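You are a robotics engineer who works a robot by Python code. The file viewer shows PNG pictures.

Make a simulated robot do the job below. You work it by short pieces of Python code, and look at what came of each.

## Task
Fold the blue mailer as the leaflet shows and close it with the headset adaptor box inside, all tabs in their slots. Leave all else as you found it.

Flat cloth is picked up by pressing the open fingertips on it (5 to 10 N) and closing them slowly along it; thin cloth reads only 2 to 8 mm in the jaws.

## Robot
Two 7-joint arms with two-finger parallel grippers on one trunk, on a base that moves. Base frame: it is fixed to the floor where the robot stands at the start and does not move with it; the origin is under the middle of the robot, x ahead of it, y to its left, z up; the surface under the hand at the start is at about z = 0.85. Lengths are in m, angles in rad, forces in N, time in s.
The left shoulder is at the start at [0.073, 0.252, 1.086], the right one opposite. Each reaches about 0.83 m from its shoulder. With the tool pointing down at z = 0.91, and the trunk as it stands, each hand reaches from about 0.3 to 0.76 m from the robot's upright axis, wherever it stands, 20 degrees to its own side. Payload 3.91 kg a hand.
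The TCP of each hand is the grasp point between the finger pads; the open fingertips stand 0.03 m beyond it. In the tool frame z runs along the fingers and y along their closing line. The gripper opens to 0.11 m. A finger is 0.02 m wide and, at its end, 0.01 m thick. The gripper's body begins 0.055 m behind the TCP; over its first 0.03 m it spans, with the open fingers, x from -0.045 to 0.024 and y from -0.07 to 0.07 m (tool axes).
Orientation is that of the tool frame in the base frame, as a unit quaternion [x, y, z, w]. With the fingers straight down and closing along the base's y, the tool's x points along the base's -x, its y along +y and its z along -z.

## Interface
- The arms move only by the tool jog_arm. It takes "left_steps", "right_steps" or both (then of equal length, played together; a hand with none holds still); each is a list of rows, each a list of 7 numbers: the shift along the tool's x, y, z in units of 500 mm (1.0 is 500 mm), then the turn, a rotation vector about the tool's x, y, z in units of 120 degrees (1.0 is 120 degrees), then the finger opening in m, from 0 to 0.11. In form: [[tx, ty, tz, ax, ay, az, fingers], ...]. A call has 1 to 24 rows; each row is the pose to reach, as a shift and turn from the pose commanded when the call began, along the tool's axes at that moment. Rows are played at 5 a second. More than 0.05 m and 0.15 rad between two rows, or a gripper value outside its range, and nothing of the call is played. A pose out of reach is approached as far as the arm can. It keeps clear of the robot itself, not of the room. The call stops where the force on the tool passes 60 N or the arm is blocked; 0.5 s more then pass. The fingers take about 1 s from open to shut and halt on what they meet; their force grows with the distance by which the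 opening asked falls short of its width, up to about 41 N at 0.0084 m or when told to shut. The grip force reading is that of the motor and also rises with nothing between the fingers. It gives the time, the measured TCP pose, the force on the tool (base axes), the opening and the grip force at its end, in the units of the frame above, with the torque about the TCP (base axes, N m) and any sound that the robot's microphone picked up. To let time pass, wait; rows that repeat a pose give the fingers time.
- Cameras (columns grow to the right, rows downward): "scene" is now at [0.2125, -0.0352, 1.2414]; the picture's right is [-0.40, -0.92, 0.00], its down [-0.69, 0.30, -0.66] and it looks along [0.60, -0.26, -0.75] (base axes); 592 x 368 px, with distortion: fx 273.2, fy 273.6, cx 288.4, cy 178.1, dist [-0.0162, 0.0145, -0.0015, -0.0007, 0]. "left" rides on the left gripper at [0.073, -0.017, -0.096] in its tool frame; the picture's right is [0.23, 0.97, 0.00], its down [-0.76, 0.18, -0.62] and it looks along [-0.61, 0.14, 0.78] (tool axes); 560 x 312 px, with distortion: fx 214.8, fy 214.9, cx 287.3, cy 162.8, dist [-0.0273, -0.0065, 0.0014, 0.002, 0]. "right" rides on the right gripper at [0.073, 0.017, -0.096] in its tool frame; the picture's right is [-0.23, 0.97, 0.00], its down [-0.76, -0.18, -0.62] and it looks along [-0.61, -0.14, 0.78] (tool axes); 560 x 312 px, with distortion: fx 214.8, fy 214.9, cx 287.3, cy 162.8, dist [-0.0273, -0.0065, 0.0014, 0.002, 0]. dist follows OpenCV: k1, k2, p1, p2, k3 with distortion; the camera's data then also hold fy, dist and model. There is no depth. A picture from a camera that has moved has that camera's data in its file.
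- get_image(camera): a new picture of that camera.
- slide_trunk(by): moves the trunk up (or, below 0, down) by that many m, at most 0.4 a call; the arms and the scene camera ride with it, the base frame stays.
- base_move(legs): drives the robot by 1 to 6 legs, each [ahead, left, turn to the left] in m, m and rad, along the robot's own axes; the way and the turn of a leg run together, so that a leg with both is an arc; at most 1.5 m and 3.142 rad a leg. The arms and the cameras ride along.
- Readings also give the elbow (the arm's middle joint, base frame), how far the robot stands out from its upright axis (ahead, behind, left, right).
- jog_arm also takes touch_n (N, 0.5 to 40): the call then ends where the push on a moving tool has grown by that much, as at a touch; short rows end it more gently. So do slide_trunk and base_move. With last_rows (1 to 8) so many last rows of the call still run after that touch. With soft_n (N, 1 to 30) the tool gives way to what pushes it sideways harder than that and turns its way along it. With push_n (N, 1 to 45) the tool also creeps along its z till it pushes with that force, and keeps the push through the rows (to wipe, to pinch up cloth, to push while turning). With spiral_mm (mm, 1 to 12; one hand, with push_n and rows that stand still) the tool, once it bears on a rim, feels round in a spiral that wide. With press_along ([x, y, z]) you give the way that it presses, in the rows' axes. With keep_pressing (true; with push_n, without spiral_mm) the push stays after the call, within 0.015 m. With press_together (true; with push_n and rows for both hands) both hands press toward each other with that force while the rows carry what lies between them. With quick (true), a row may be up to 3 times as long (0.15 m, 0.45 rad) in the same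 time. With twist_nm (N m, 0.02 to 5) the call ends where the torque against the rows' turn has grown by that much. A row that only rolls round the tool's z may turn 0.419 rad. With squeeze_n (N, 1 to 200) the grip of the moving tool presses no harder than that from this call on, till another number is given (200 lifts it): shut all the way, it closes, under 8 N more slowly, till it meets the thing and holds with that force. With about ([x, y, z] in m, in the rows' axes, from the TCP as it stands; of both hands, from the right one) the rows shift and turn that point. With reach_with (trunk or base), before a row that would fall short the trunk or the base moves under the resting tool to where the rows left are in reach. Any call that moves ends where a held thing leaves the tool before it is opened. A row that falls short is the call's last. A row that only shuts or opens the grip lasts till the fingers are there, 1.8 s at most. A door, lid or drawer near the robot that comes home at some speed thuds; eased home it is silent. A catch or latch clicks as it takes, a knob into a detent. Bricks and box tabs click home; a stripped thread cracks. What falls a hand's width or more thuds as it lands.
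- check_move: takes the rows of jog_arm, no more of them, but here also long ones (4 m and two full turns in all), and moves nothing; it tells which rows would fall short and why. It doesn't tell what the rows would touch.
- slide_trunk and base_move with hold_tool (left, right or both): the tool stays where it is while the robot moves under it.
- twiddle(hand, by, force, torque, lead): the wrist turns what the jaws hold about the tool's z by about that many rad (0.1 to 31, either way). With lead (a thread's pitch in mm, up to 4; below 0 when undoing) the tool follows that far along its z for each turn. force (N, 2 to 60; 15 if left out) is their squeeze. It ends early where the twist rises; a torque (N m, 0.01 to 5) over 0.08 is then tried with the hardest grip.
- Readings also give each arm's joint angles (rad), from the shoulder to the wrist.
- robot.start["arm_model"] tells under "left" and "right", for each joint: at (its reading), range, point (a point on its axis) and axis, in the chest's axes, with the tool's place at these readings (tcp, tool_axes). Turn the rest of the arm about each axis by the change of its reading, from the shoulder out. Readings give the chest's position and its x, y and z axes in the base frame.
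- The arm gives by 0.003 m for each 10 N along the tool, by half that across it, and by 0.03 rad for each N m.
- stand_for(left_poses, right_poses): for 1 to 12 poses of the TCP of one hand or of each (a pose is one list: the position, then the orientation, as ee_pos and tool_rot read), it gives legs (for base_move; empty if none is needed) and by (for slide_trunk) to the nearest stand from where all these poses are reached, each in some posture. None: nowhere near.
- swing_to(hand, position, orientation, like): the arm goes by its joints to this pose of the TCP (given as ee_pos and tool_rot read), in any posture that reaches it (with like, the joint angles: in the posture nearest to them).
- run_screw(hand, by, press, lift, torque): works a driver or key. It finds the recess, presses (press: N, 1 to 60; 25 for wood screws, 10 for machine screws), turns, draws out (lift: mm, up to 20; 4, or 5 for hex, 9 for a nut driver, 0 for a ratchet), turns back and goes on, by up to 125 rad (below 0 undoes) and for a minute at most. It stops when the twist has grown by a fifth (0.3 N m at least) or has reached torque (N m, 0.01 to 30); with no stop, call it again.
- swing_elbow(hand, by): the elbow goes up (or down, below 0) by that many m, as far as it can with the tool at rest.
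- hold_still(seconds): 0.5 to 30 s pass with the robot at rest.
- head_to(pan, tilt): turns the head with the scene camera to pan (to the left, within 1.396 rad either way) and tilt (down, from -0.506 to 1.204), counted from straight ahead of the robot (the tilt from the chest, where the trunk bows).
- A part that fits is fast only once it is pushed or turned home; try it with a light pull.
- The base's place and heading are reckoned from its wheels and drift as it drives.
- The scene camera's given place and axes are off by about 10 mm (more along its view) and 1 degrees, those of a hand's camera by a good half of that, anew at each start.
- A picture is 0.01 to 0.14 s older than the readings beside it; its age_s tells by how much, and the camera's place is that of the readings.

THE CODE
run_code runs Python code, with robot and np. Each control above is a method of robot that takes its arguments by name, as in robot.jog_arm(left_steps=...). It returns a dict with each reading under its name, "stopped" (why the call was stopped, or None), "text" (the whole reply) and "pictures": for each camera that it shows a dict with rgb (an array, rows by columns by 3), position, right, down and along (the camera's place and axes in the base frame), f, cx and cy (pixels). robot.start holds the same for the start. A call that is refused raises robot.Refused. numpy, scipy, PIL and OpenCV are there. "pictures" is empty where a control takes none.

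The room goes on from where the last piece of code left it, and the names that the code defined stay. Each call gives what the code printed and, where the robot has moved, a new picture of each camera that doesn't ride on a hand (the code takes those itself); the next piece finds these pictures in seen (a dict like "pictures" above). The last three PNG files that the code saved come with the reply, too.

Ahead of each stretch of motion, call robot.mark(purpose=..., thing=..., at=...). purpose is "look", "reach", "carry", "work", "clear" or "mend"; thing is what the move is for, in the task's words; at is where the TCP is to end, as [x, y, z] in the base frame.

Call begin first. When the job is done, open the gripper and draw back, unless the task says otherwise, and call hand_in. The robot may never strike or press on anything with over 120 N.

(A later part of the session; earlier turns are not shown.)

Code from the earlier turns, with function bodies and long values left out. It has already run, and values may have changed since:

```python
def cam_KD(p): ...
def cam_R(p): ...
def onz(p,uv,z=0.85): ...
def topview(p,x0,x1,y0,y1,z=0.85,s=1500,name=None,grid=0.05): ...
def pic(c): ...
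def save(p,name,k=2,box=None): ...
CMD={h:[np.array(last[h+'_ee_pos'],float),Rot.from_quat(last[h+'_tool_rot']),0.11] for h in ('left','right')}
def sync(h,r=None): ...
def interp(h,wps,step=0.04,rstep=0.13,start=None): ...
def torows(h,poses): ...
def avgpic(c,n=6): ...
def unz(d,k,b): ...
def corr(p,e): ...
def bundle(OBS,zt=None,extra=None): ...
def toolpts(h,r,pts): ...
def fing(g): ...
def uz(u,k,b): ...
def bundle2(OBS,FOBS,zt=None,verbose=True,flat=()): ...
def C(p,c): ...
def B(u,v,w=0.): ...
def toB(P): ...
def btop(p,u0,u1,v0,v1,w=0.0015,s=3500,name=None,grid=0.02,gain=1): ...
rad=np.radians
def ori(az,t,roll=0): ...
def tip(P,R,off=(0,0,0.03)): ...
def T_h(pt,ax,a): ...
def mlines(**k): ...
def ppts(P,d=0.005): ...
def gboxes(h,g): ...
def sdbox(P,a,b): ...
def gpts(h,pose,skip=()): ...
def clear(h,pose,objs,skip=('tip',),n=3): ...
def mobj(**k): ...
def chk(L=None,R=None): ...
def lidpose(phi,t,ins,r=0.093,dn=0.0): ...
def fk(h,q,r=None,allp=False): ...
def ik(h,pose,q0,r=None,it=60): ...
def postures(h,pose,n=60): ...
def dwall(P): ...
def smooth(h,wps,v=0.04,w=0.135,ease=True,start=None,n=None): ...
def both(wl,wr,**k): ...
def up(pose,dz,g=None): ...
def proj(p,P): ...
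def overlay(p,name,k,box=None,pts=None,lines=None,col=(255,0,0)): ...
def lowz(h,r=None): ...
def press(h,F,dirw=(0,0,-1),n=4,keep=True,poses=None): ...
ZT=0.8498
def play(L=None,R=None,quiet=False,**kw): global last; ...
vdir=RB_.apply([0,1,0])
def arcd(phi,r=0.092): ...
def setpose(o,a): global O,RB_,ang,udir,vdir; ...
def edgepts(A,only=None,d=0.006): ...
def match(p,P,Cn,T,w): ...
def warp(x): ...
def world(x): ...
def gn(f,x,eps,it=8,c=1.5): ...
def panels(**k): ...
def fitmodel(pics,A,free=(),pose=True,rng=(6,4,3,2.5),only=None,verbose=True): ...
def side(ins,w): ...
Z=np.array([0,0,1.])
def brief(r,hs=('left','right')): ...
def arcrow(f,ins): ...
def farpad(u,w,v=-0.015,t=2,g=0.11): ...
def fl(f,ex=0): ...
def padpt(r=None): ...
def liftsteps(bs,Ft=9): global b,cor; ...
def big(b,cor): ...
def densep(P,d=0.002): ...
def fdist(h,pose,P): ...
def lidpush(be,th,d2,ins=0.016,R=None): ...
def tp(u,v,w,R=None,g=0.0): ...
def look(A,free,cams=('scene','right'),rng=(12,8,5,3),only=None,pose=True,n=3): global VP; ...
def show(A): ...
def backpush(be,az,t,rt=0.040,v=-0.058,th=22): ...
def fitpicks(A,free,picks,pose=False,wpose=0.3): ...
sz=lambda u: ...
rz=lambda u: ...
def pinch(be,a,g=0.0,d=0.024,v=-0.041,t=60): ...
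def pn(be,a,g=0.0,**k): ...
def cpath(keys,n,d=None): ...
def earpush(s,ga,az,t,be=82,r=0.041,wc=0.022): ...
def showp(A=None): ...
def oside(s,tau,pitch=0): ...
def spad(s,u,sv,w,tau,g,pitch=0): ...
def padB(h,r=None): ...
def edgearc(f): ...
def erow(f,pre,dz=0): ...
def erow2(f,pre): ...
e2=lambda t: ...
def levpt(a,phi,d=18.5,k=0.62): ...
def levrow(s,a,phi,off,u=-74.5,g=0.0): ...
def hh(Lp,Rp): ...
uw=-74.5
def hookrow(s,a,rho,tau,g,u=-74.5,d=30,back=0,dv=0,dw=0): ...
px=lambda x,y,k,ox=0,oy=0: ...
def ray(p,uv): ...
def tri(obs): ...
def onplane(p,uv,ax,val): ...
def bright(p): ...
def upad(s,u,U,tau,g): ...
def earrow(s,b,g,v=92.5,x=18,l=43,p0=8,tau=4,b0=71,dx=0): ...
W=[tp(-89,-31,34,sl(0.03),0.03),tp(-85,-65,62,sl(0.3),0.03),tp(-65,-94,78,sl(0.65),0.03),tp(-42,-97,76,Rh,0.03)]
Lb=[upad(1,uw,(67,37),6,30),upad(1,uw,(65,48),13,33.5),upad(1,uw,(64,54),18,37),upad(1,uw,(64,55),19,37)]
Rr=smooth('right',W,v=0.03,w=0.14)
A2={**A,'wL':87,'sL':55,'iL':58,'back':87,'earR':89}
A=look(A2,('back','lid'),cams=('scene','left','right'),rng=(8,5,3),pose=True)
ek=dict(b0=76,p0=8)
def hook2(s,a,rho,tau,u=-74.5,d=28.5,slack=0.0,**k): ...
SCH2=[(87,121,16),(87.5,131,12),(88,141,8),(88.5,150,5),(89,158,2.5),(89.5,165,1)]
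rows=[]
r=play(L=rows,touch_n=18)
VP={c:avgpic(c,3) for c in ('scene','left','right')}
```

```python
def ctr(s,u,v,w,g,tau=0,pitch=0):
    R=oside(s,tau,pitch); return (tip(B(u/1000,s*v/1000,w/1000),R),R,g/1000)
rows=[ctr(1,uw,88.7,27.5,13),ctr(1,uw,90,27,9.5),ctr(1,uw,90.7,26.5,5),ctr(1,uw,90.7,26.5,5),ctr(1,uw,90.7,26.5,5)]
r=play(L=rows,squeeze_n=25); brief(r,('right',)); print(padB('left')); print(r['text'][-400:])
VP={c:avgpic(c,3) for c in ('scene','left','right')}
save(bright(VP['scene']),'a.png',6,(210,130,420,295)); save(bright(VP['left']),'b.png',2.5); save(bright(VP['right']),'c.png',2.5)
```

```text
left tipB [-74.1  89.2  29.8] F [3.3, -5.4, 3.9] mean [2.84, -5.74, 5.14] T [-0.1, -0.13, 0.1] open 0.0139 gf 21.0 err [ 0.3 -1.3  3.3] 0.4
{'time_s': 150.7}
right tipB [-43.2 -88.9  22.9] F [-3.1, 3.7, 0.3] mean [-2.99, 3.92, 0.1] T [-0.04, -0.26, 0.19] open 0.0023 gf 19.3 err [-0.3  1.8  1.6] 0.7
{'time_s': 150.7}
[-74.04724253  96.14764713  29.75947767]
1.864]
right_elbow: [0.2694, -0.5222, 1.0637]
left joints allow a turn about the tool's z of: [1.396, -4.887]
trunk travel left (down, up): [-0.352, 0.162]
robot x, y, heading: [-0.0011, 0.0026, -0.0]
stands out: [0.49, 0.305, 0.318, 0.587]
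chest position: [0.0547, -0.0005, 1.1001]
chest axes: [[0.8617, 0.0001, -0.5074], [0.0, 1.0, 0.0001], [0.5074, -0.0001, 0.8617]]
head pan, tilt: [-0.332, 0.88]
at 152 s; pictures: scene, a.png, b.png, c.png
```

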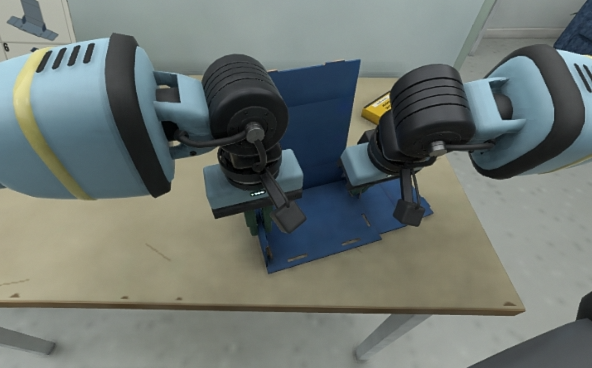

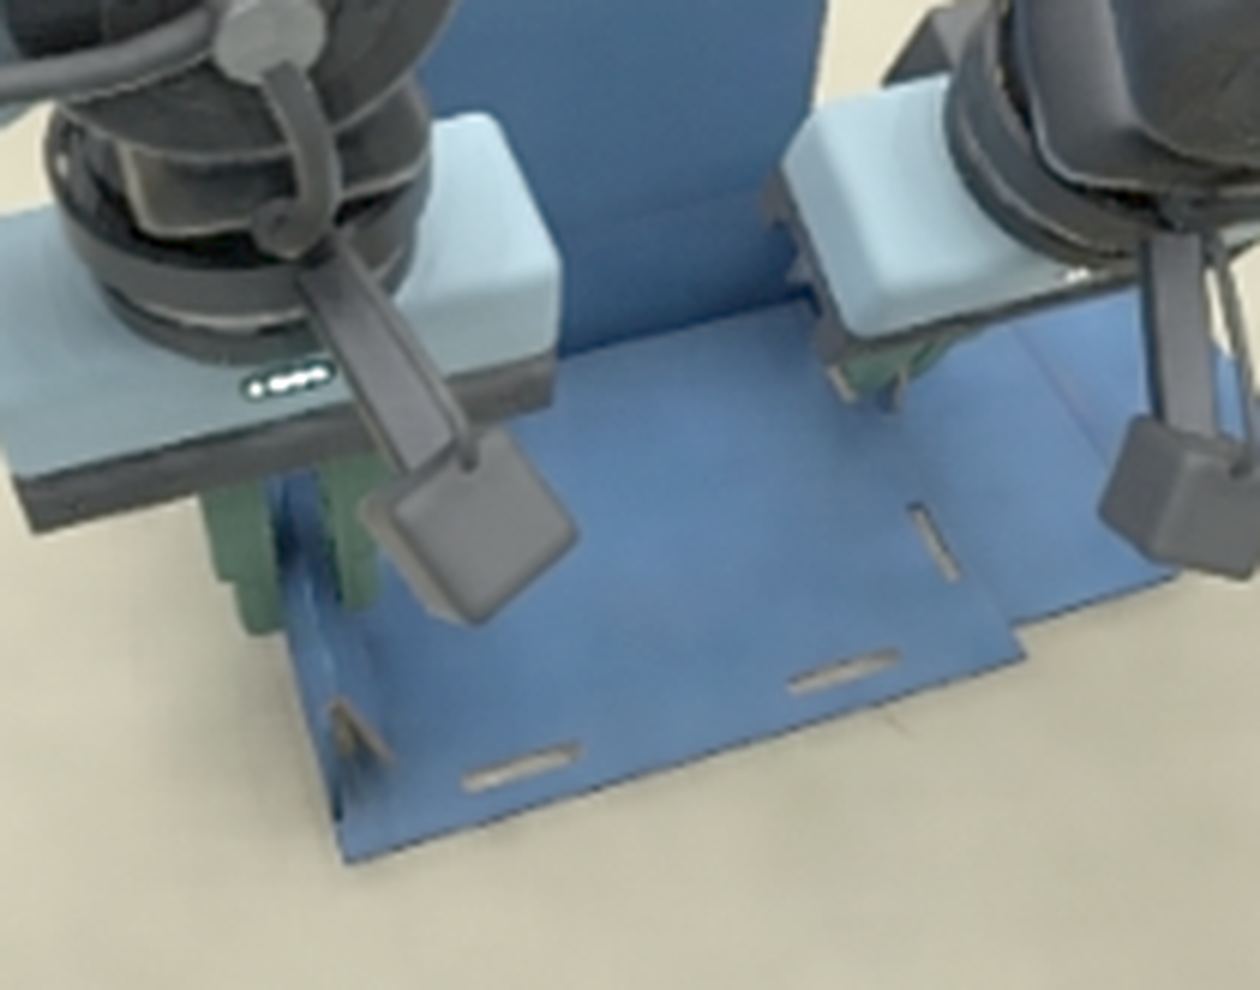

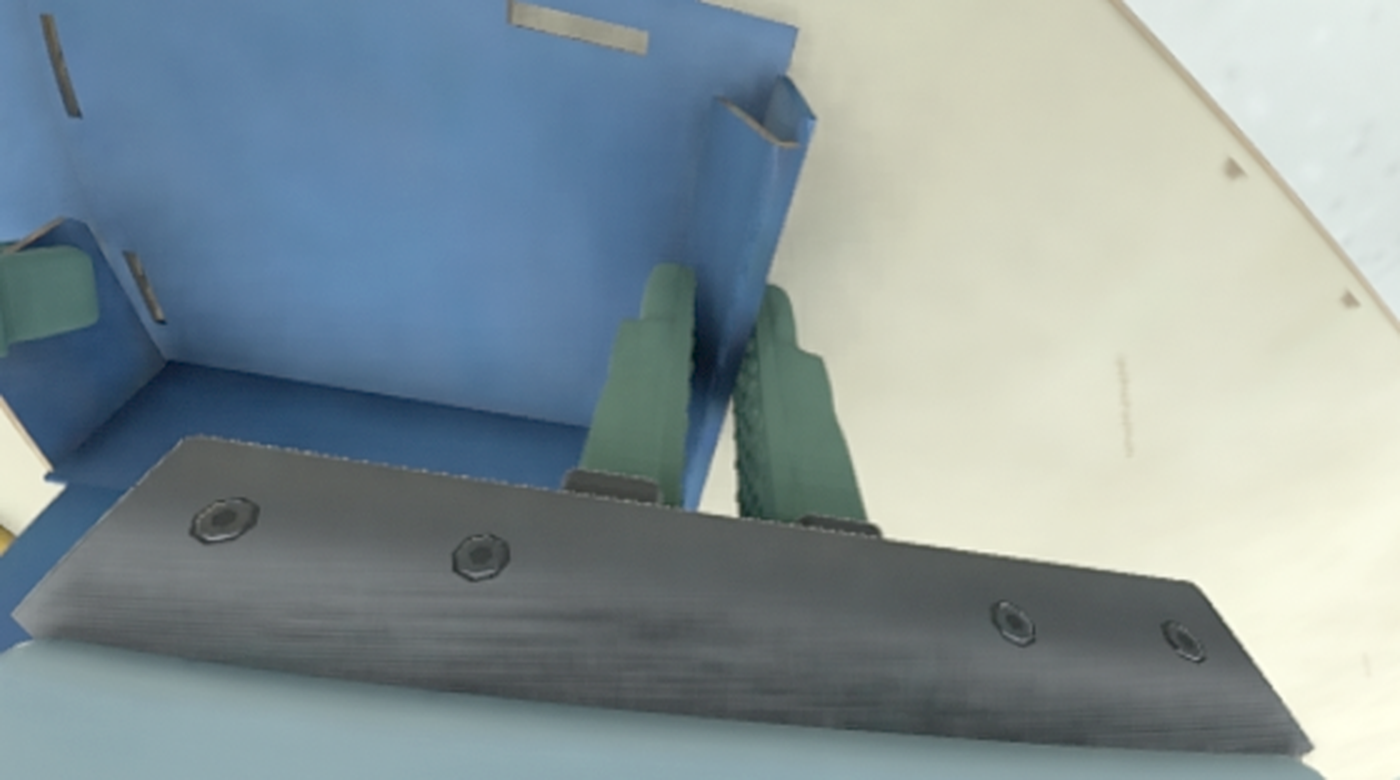

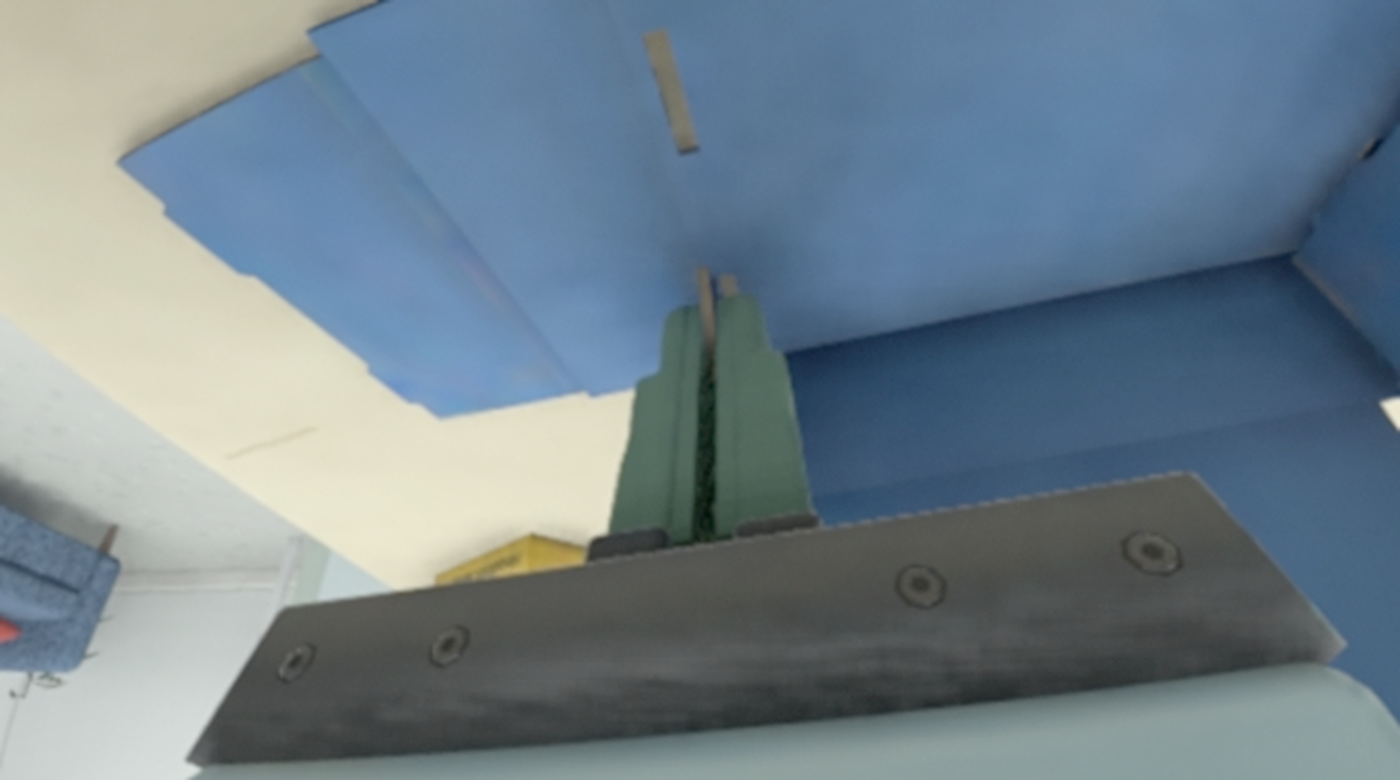

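```python
VP={c:avgpic(c,8) for c in ('scene','left','right')}
save(bright(VP['right']),'a.png',9,(450,0,560,170)); save(bright(VP['left']),'b.png',10,(250,0,350,130)); save(bright(VP['scene']),'c.png',16,(245,215,305,285))
S,L_,R_=[C(VP[c],c) for c in ('scene','left','right')]
At=fitmodel([S,L_,R_],{**A,'wL':88,'sL':90,'iL':80},free=('back',),rng=(5,3),only=('base','slot','wR','iR','back'))
```

```text
fit d(mm,mm,deg) [ 0.13 -1.42  0.1 ] {'back': 83.1} n [48, 4, 37] rms 1.32 O [ 0.5093 -0.1506  0.8498] -1.41
at 153 s; pictures: a.png, b.png, c.png
```

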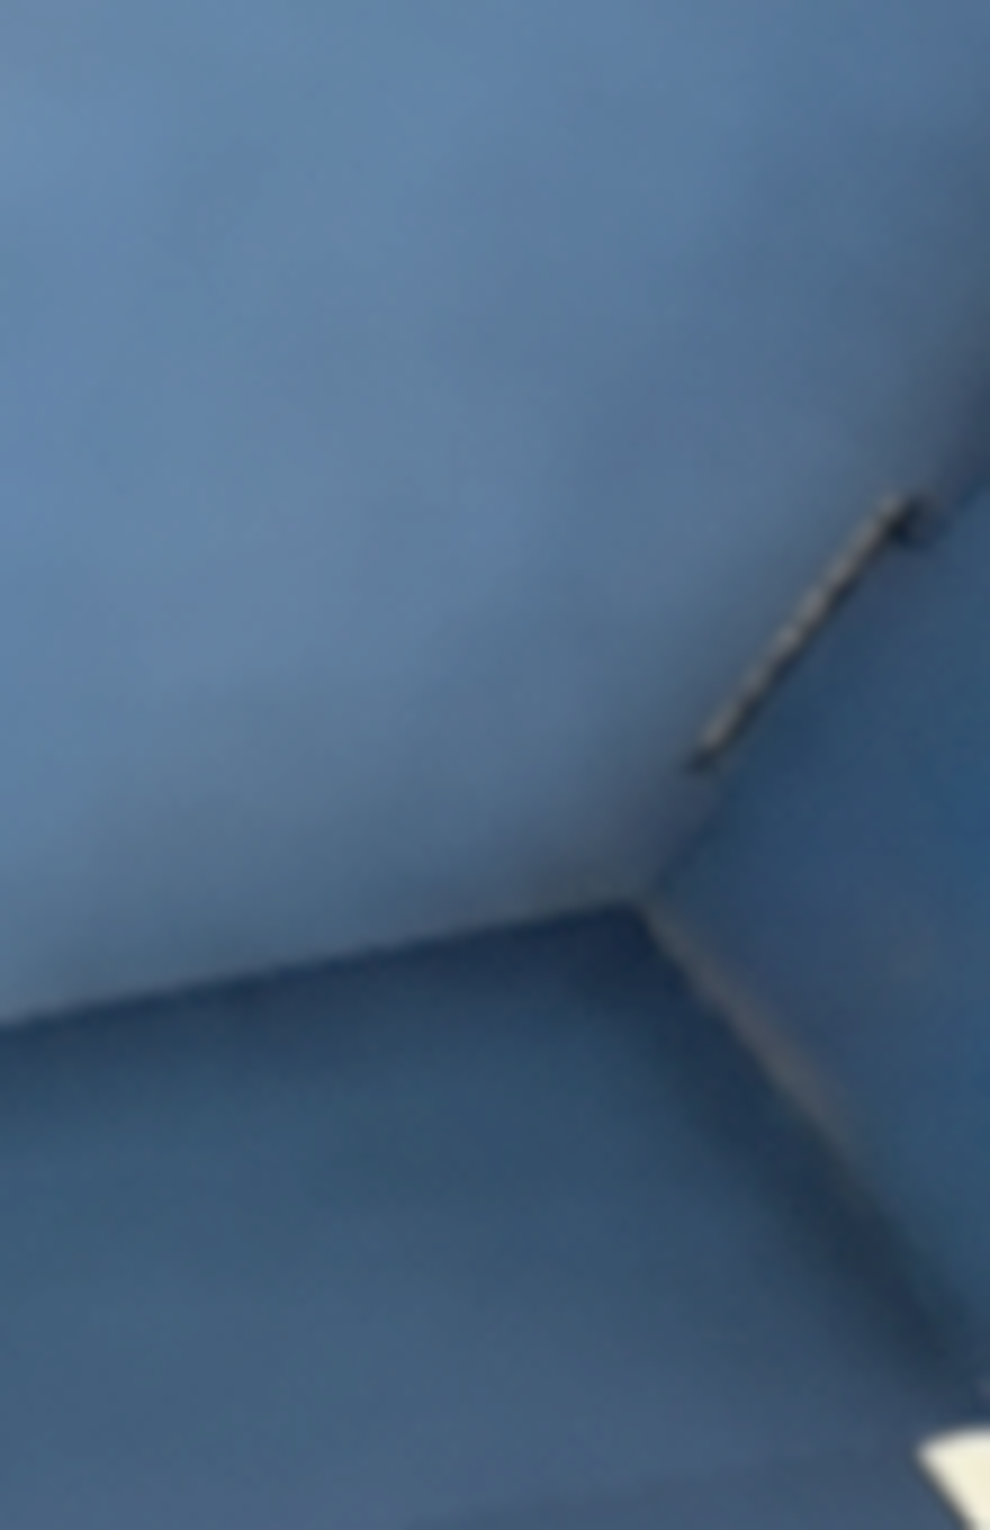

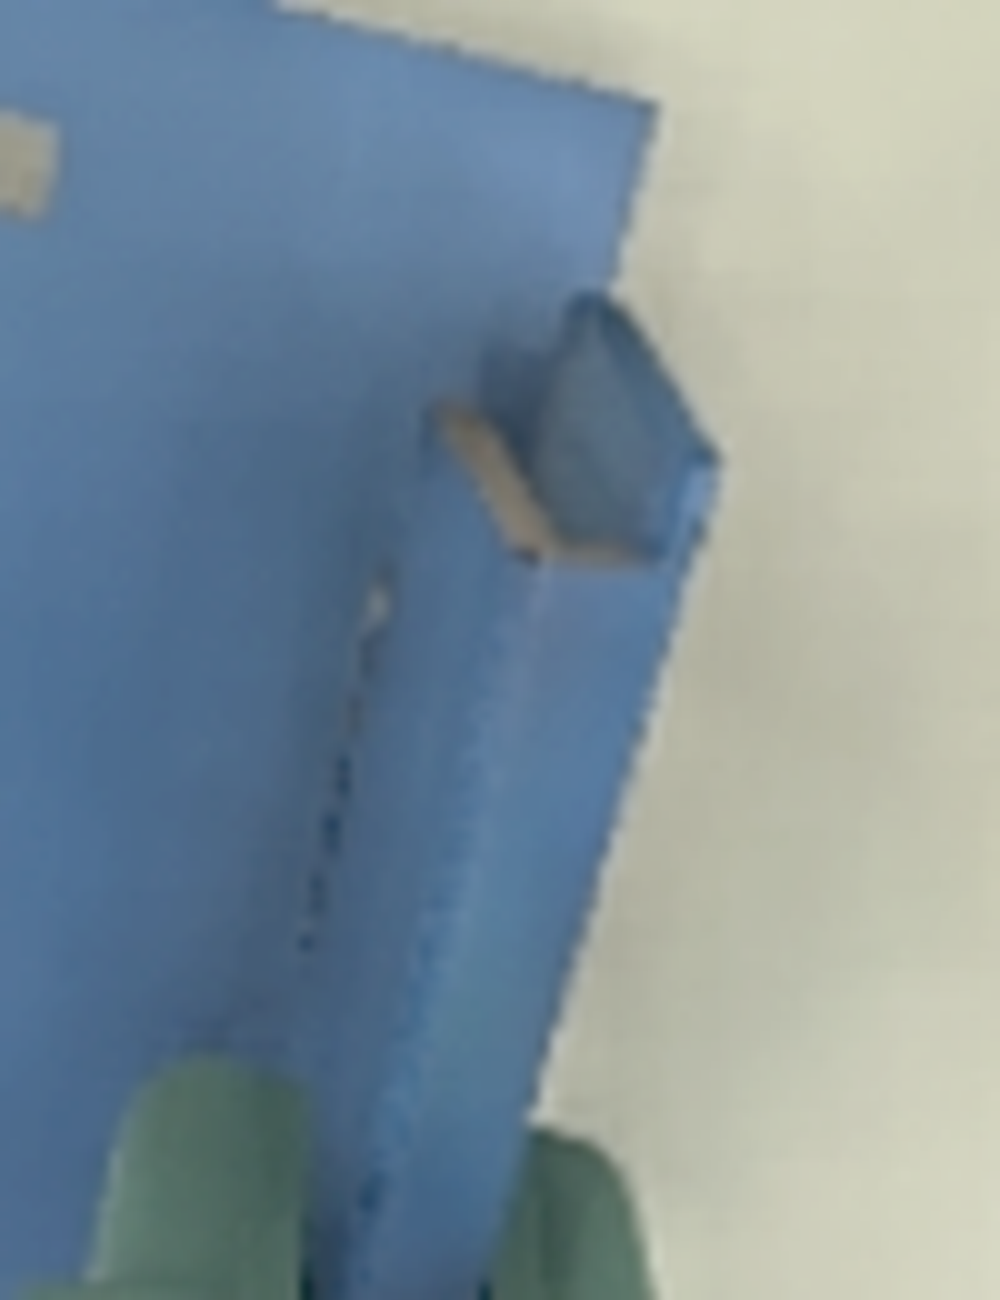

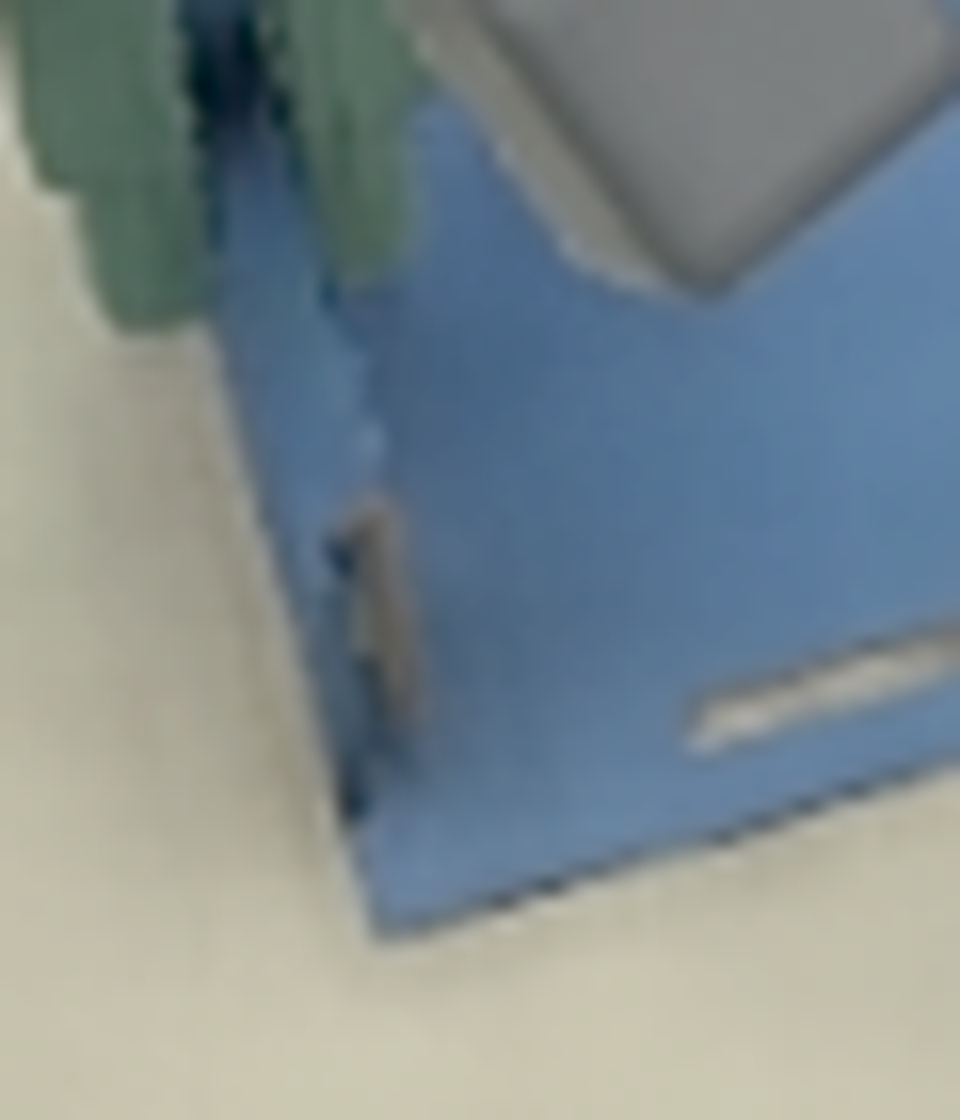

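```python
r=robot.hold_still(seconds=0.5); last=r; brief(r); print(r['text'][:900])
```

```text
left tipB [-76.8  93.   29.4] F [0.8, -1.2, 6.1] mean [1.69, -1.86, 5.98] T [0.03, -0.14, 0.15] open 0.0085 gf 15.2 err [-2.3  0.6  2.9] 0.2
right tipB [-43.1 -88.1  22.9] F [-1.6, 2.6, -0.1] mean [-1.47, 2.47, -0.49] T [-0.08, -0.2, 0.12] open 0.002 gf 19.6 err [0.2 1.3 1.6] 0.4
{'time_s': 154.0}
time_s: 154.0
left_ee_pos: [0.4348, -0.0559, 0.9092]
left_tool_rot: [0.014, 1.0, 0.002, 0.0]
left_wrist_force: [0.8, -1.2, 6.1]
left_mean force: [1.69, -1.86, 5.98]
left_ft_torque: [0.03, -0.14, 0.15]
left_opening: 0.0085
left_finger_force: 15.2
left_joint angles: [2.187, 0.08, -1.634, 1.653, -1.491, 1.513, -1.602]
left_elbow: [0.4029, 0.2483, 1.1136]
right_ee_pos: [0.4543, -0.2375, 0.901]
right_tool_rot: [0.01, 0.986, 0.0, 0.166]
right_wrist_force: [-1.6, 2.6, -0.1]
right_mean force: [-1.47, 2.47, -0.49]
right_ft_torque: [-0.08, -0.2, 0.12]
right_opening: 0.002
right_finger_force: 19.6
right_joint angles: [1.957, 1.021, -1.435, 2.288, -1.941, 1.527, -1.862]
right_elbow: [0.2694, -0.5222, 1.0637]
trunk travel left (down, up): [-0.352, 0.162]
robot x, y, heading: [-0.0011, 0.0026, -0.0]
stands out: [0.49, 0.306, 0.318, 0.586]
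chest position: [0.0546, -0.0003, 1.1002]
chest axes: [[0.8617,
at 154 s; pictures: scene
```

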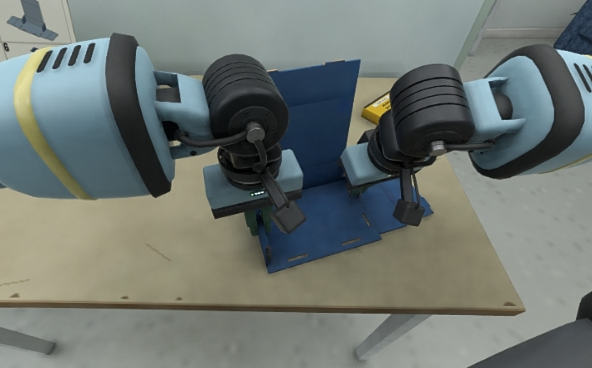

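```python
setpose(np.array([0.5090,-0.1485,ZT]),rad(-1.6)); A.update(wL=90,sL=90,iL=90,back=84)
# right: let go of the ear and go to the flap edge
W=[earrow(-1,85,0.014,v=91,tau=0,**ek),earrow(-1,80,0.026,v=95,tau=0,dx=20,**ek),ctr(-1,-55,104,66,34,1,8),ctr(-1,-70,140,55,64,3,2),spad(-1,-74,211,14,3,0.088)]
rows=smooth('right',W,v=0.03)
robot.mark(purpose='reach',thing='blue mailer: right side flap',at=rows[-1][0].tolist())
r=play(R=rows,squeeze_n=200); print(padB('right'))
A=look({**A,'back':77,'earR':80},('back','earR','lid'),cams=('scene','right'),rng=(8,5,3),pose=True); save(VP['right'],'c.png',3)
```

```text
right tipB [ -74.2 -168.3   17.9] F [-0.6, 0.5, -0.4] mean None T [0.02, -0.02, 0.01] open 0.0883 gf 0.0 err [-0.1 -1.5  1.5] 0.5
{'time_s': 155.9}
[ -74.08519769 -212.40626085   15.20644749]
fit d(mm,mm,deg) [-0.44 -1.2   0.31] {'back': 83.5, 'earR': 88.3, 'lid': 1.6} n [133, 52] rms 0.9 O [ 0.5086 -0.1497  0.8498] -1.29
at 156 s; pictures: scene, a.png, b.png, c.png
```

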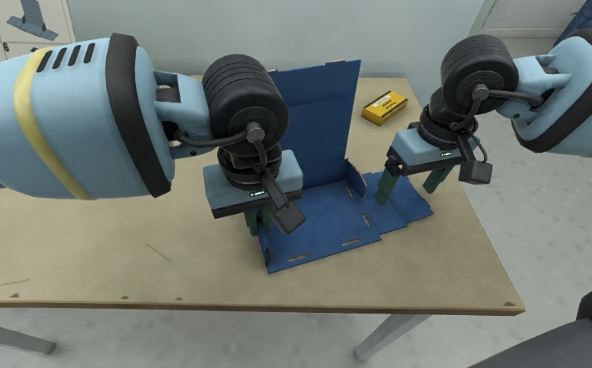

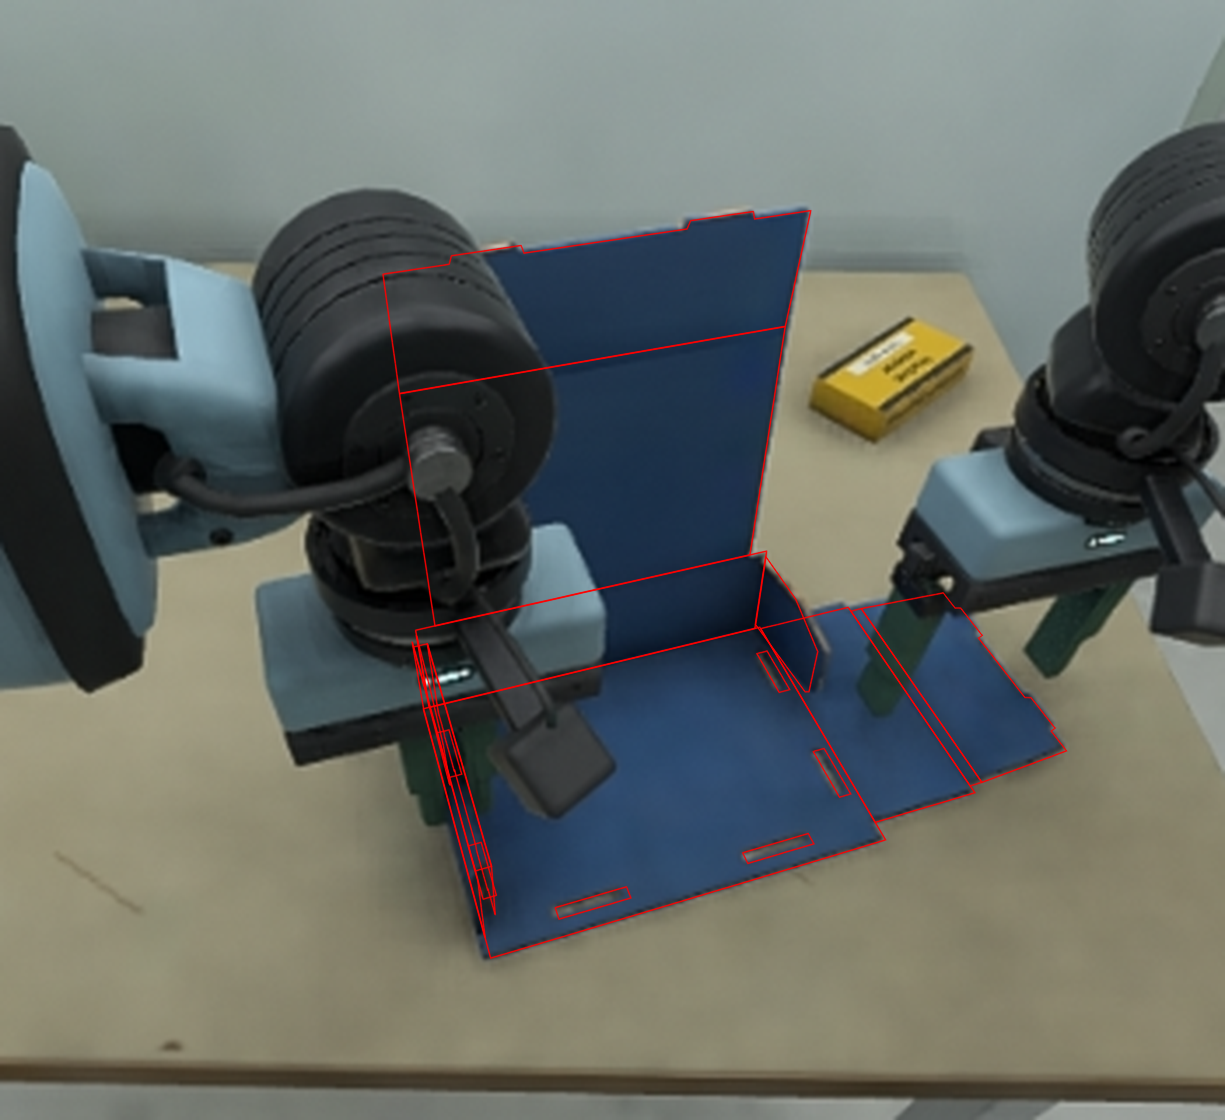

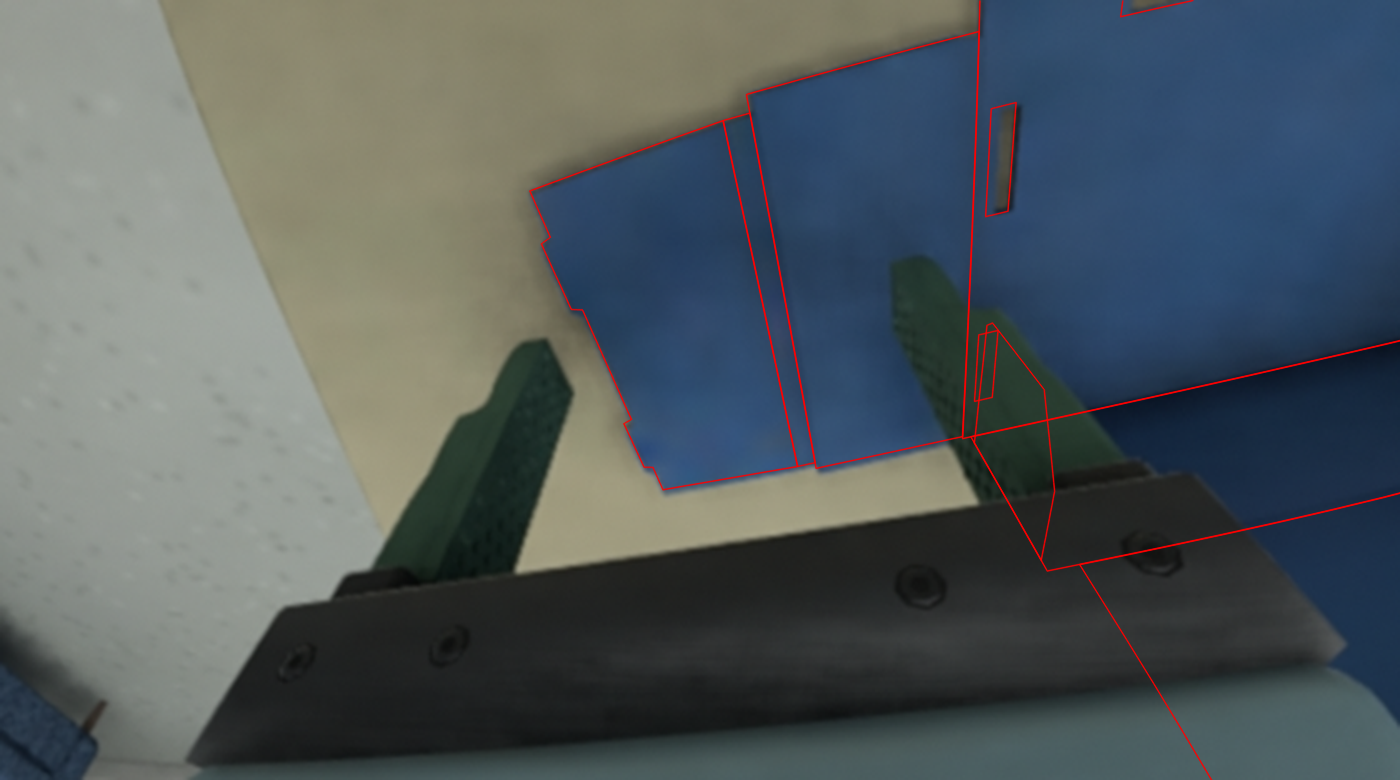

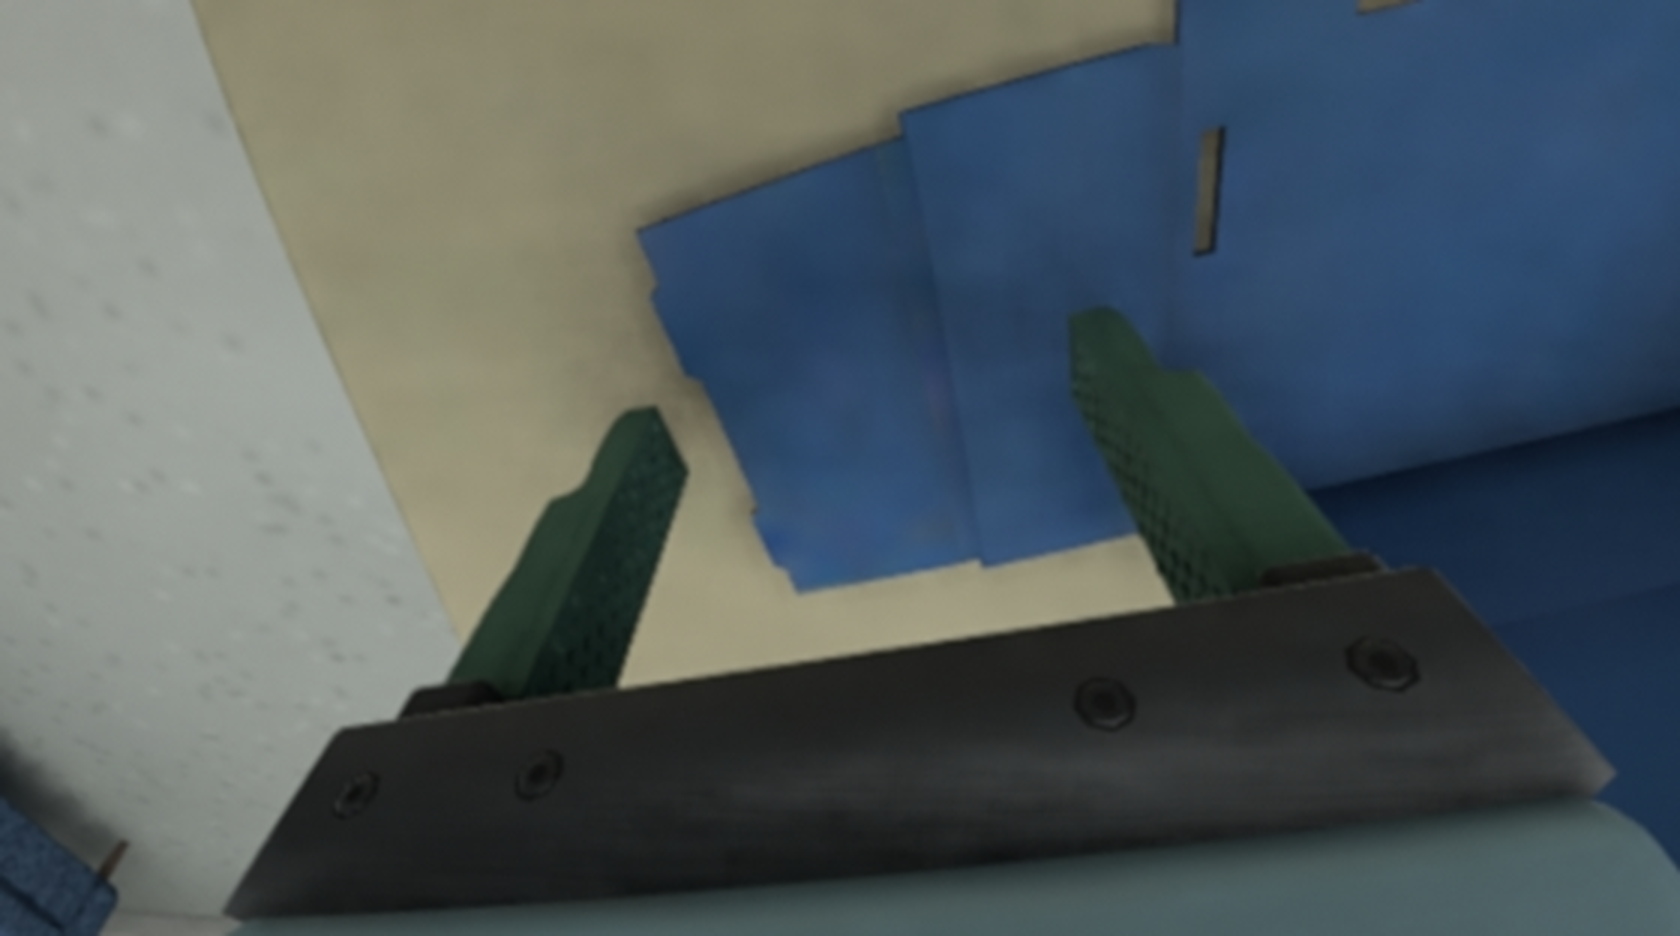

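```python
A['earR']=79
sync('right')
cl=CMD['left']; Lr=[(cl[0]-Z*0.002,cl[1],0.0),(cl[0]-Z*0.004,cl[1],0.0)]
ur=-72.5
rows=[spad(-1,ur,210.5,6,3,0.088),spad(-1,ur,210,0.5,3,0.088),spad(-1,ur,210,-1.6,3,0.088)]
robot.mark(purpose='reach',thing='blue mailer: right side flap',at=rows[-1][0].tolist())
r=play(L=Lr,R=rows); print(padB('right'))
if r['right_wrist_force'][2]>1.5:
    robot.mark(purpose='work',thing='blue mailer: right side flap',at=rows[-1][0].tolist())
    c=CMD['right']; r=play(R=[(c[0],c[1],gg) for gg in (0.081,0.074,0.068,0.068,0.068)]); brief(r,('left',)); print(padB('right'))
save(avgpic('right',3),'a.png',4,(120,0,470,240))
```

```text
left tipB [-76.1  92.5  29.4] F [0.8, -0.1, 12.1] mean None T [0.07, 0.08, 0.05] open 0.0081 gf 23.2 err [-2.5  0.7  6.9] 0.5
right tipB [ -72.3 -163.6    1.9] F [0.7, -0.1, 7.4] mean None T [-0.38, 0.06, 0.0] open 0.0883 gf 0.1 err [0.  2.8 1.2] 0.7
{'time_s': 156.6}
[-7.25303044e+01 -2.07656511e+02 -1.54088833e-02]
right tipB [ -73.  -167.8    1.8] F [-0.5, -8.4, 6.2] mean [-0.17, -5.59, 6.6] T [-0.36, 0.03, 0.05] open 0.0693 gf 3.5 err [-0.6 -1.3  1.1] 1.0
{'time_s': 158.4}
left tipB [-76.1  92.7  29.3] F [0.3, 3.5, 13.3] mean [1.12, 2.2, 13.06] T [0.08, 0.06, 0.04] open 0.0081 gf 23.6 err [-2.5  0.9  6.8] 0.6
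{'time_s': 158.4}
[ -73.21038162 -202.43246923    0.57176971]
at 158 s; pictures: scene, a.png
```

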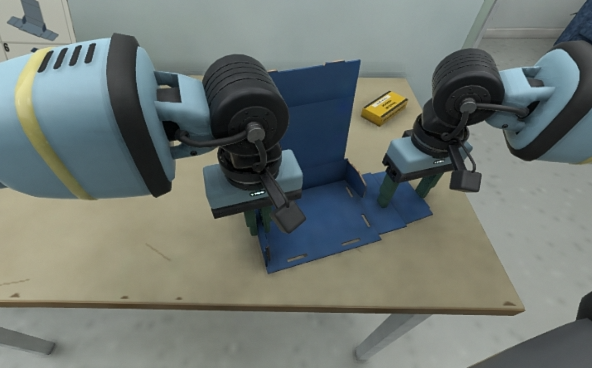

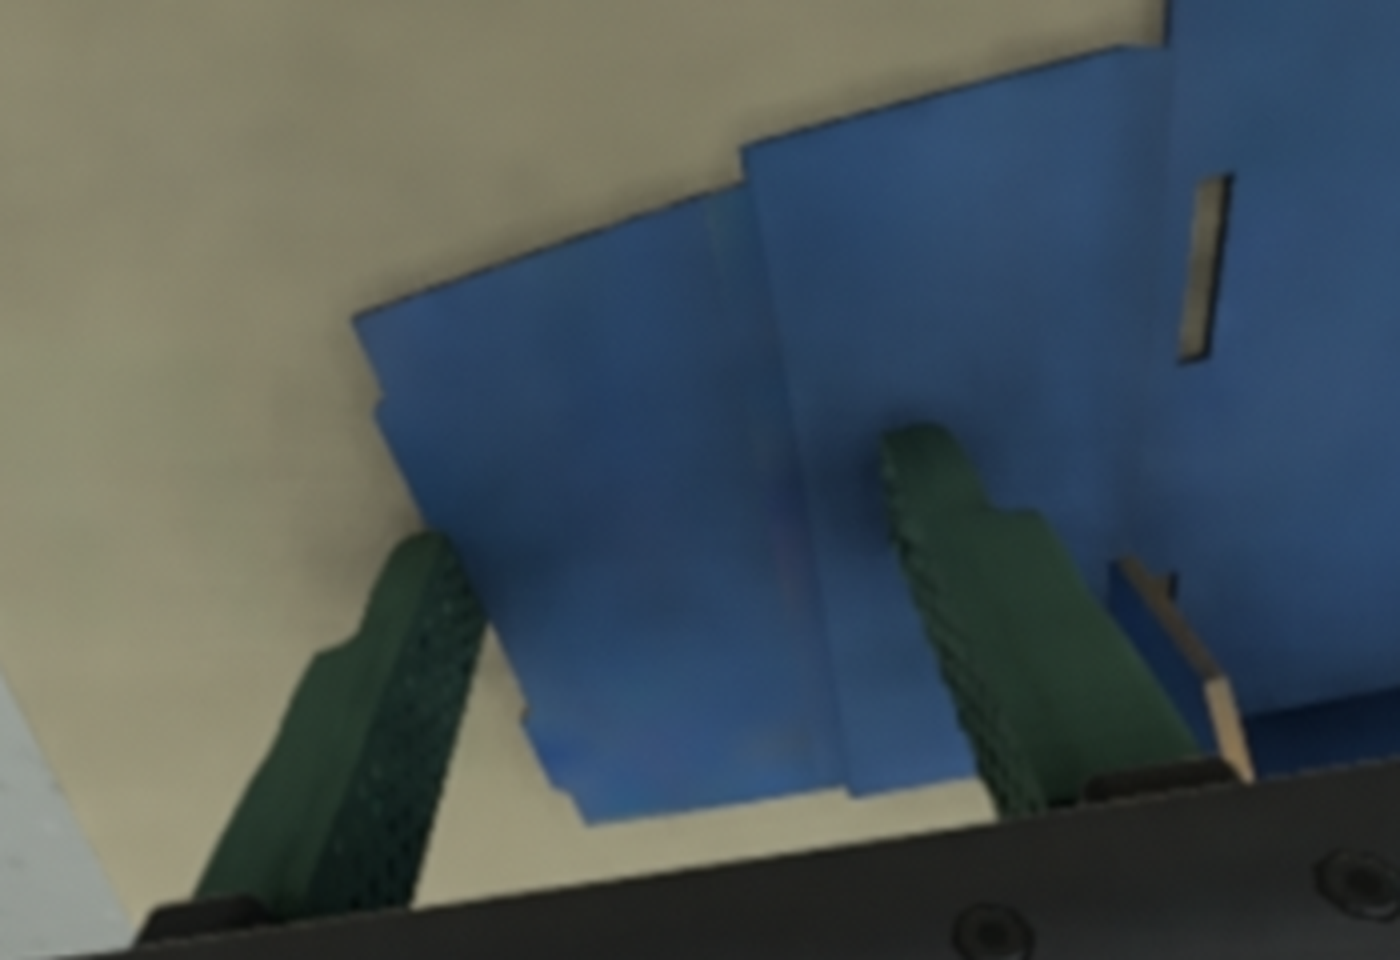

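```python
m0=np.array(last['right_ee_pos']); Rl=CMD['right'][1]; g=0.068
def erowR(f,pre):
    d=edgearc(f)-np.array([0.0015,0])-pre*np.array([np.cos(rad(f)),np.sin(rad(f))]); return (m0-vdir*d[0]+Z*d[1],Rl,g)
rows=[erowR(f,p) for f,p in ((1.5,0.0015),(5,0.0025),(10,0.003),(16,0.003),(22,0.003),(26,0.003))]
robot.mark(purpose='work',thing='blue mailer: right side flap',at=erowR(58,0.003)[0].tolist())
r=play(R=rows); brief(r,('left',)); print(padB('right'))
save(avgpic('right',3),'a.png',4,(120,0,470,240))
```

```text
right tipB [ -74.  -159.8   25.8] F [-0.7, -14.6, 3.8] mean None T [-0.55, 0.07, 0.02] open 0.07 gf 6.5 err [-0.9 -1.2  1.6] 1.6
{'time_s': 160.0}
left tipB [-74.4  94.   27.9] F [0.2, 9.0, 14.0] mean None T [0.11, 0.2, 0.1] open 0.0081 gf 23.6 err [-0.9  2.1  5.4] 0.7
{'time_s': 160.0}
[ -74.35698959 -194.81062214   24.90170267]
at 160 s; pictures: scene, a.png
```

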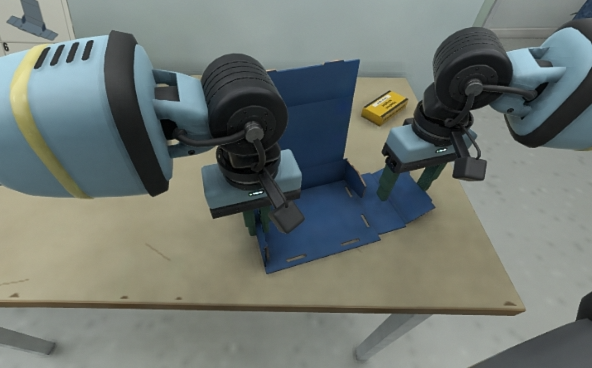

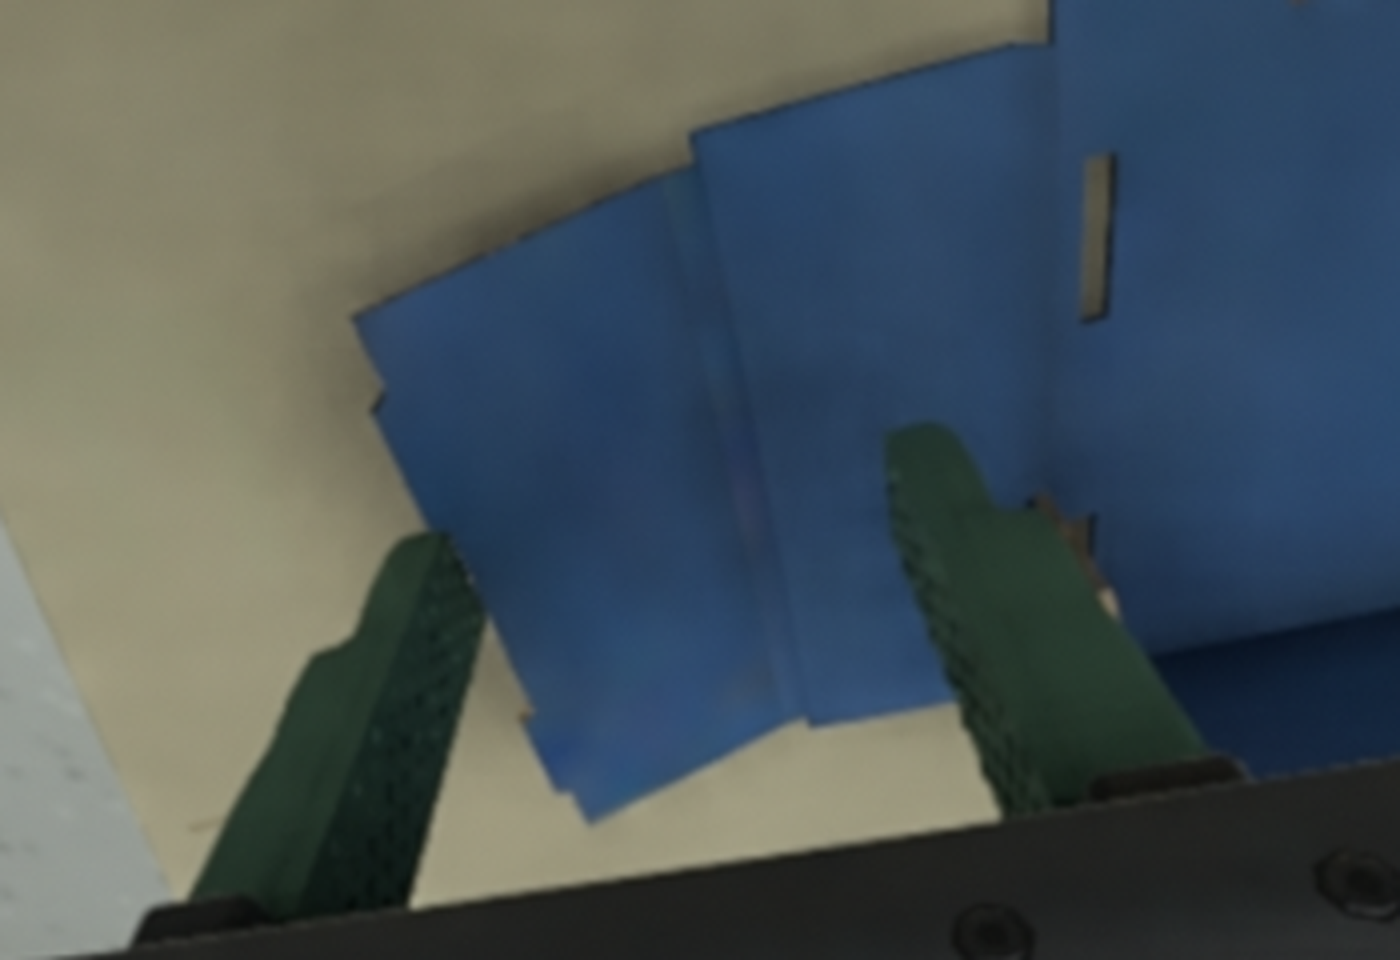

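```python
rows=[erowR(f,p) for f,p in ((30,0.0025),(36,0.002),(42,0.002),(48,0.002),(54,0.002),(59,0.002))]
c0=toB(rows[-1][0]+Rl.apply([0,-0.034,0.03]))*1000; print(c0)
rows+=[spad(-1,c0[0],v,w,3,gg) for v,w,gg in ((-c0[1]-5,c0[2],0.058),(-c0[1]-10,c0[2]-0.3,0.048),(159.5,c0[2]-1.5,0.038))]
r=play(R=rows); brief(r,('left',)); print(padB('right'))
save(avgpic('right',3),'a.png',4,(120,0,470,240))
```

```text
[ -73.07293121 -173.22779411   45.01743054]
right tipB [ -74.9 -139.4   51.5] F [-1.0, -5.1, 19.5] mean None T [-0.49, 0.07, 0.0] open 0.0382 gf 2.0 err [-2.   1.6  7. ] 0.9
{'time_s': 162.4}
left tipB [-74.4  94.   27.9] F [0.8, 4.9, 12.8] mean None T [0.13, 0.15, 0.02] open 0.008 gf 23.7 err [-0.9  2.1  5.4] 0.6
{'time_s': 162.4}
[ -74.9098485  -158.46840808   50.79535352]
at 162 s; pictures: scene, a.png
```

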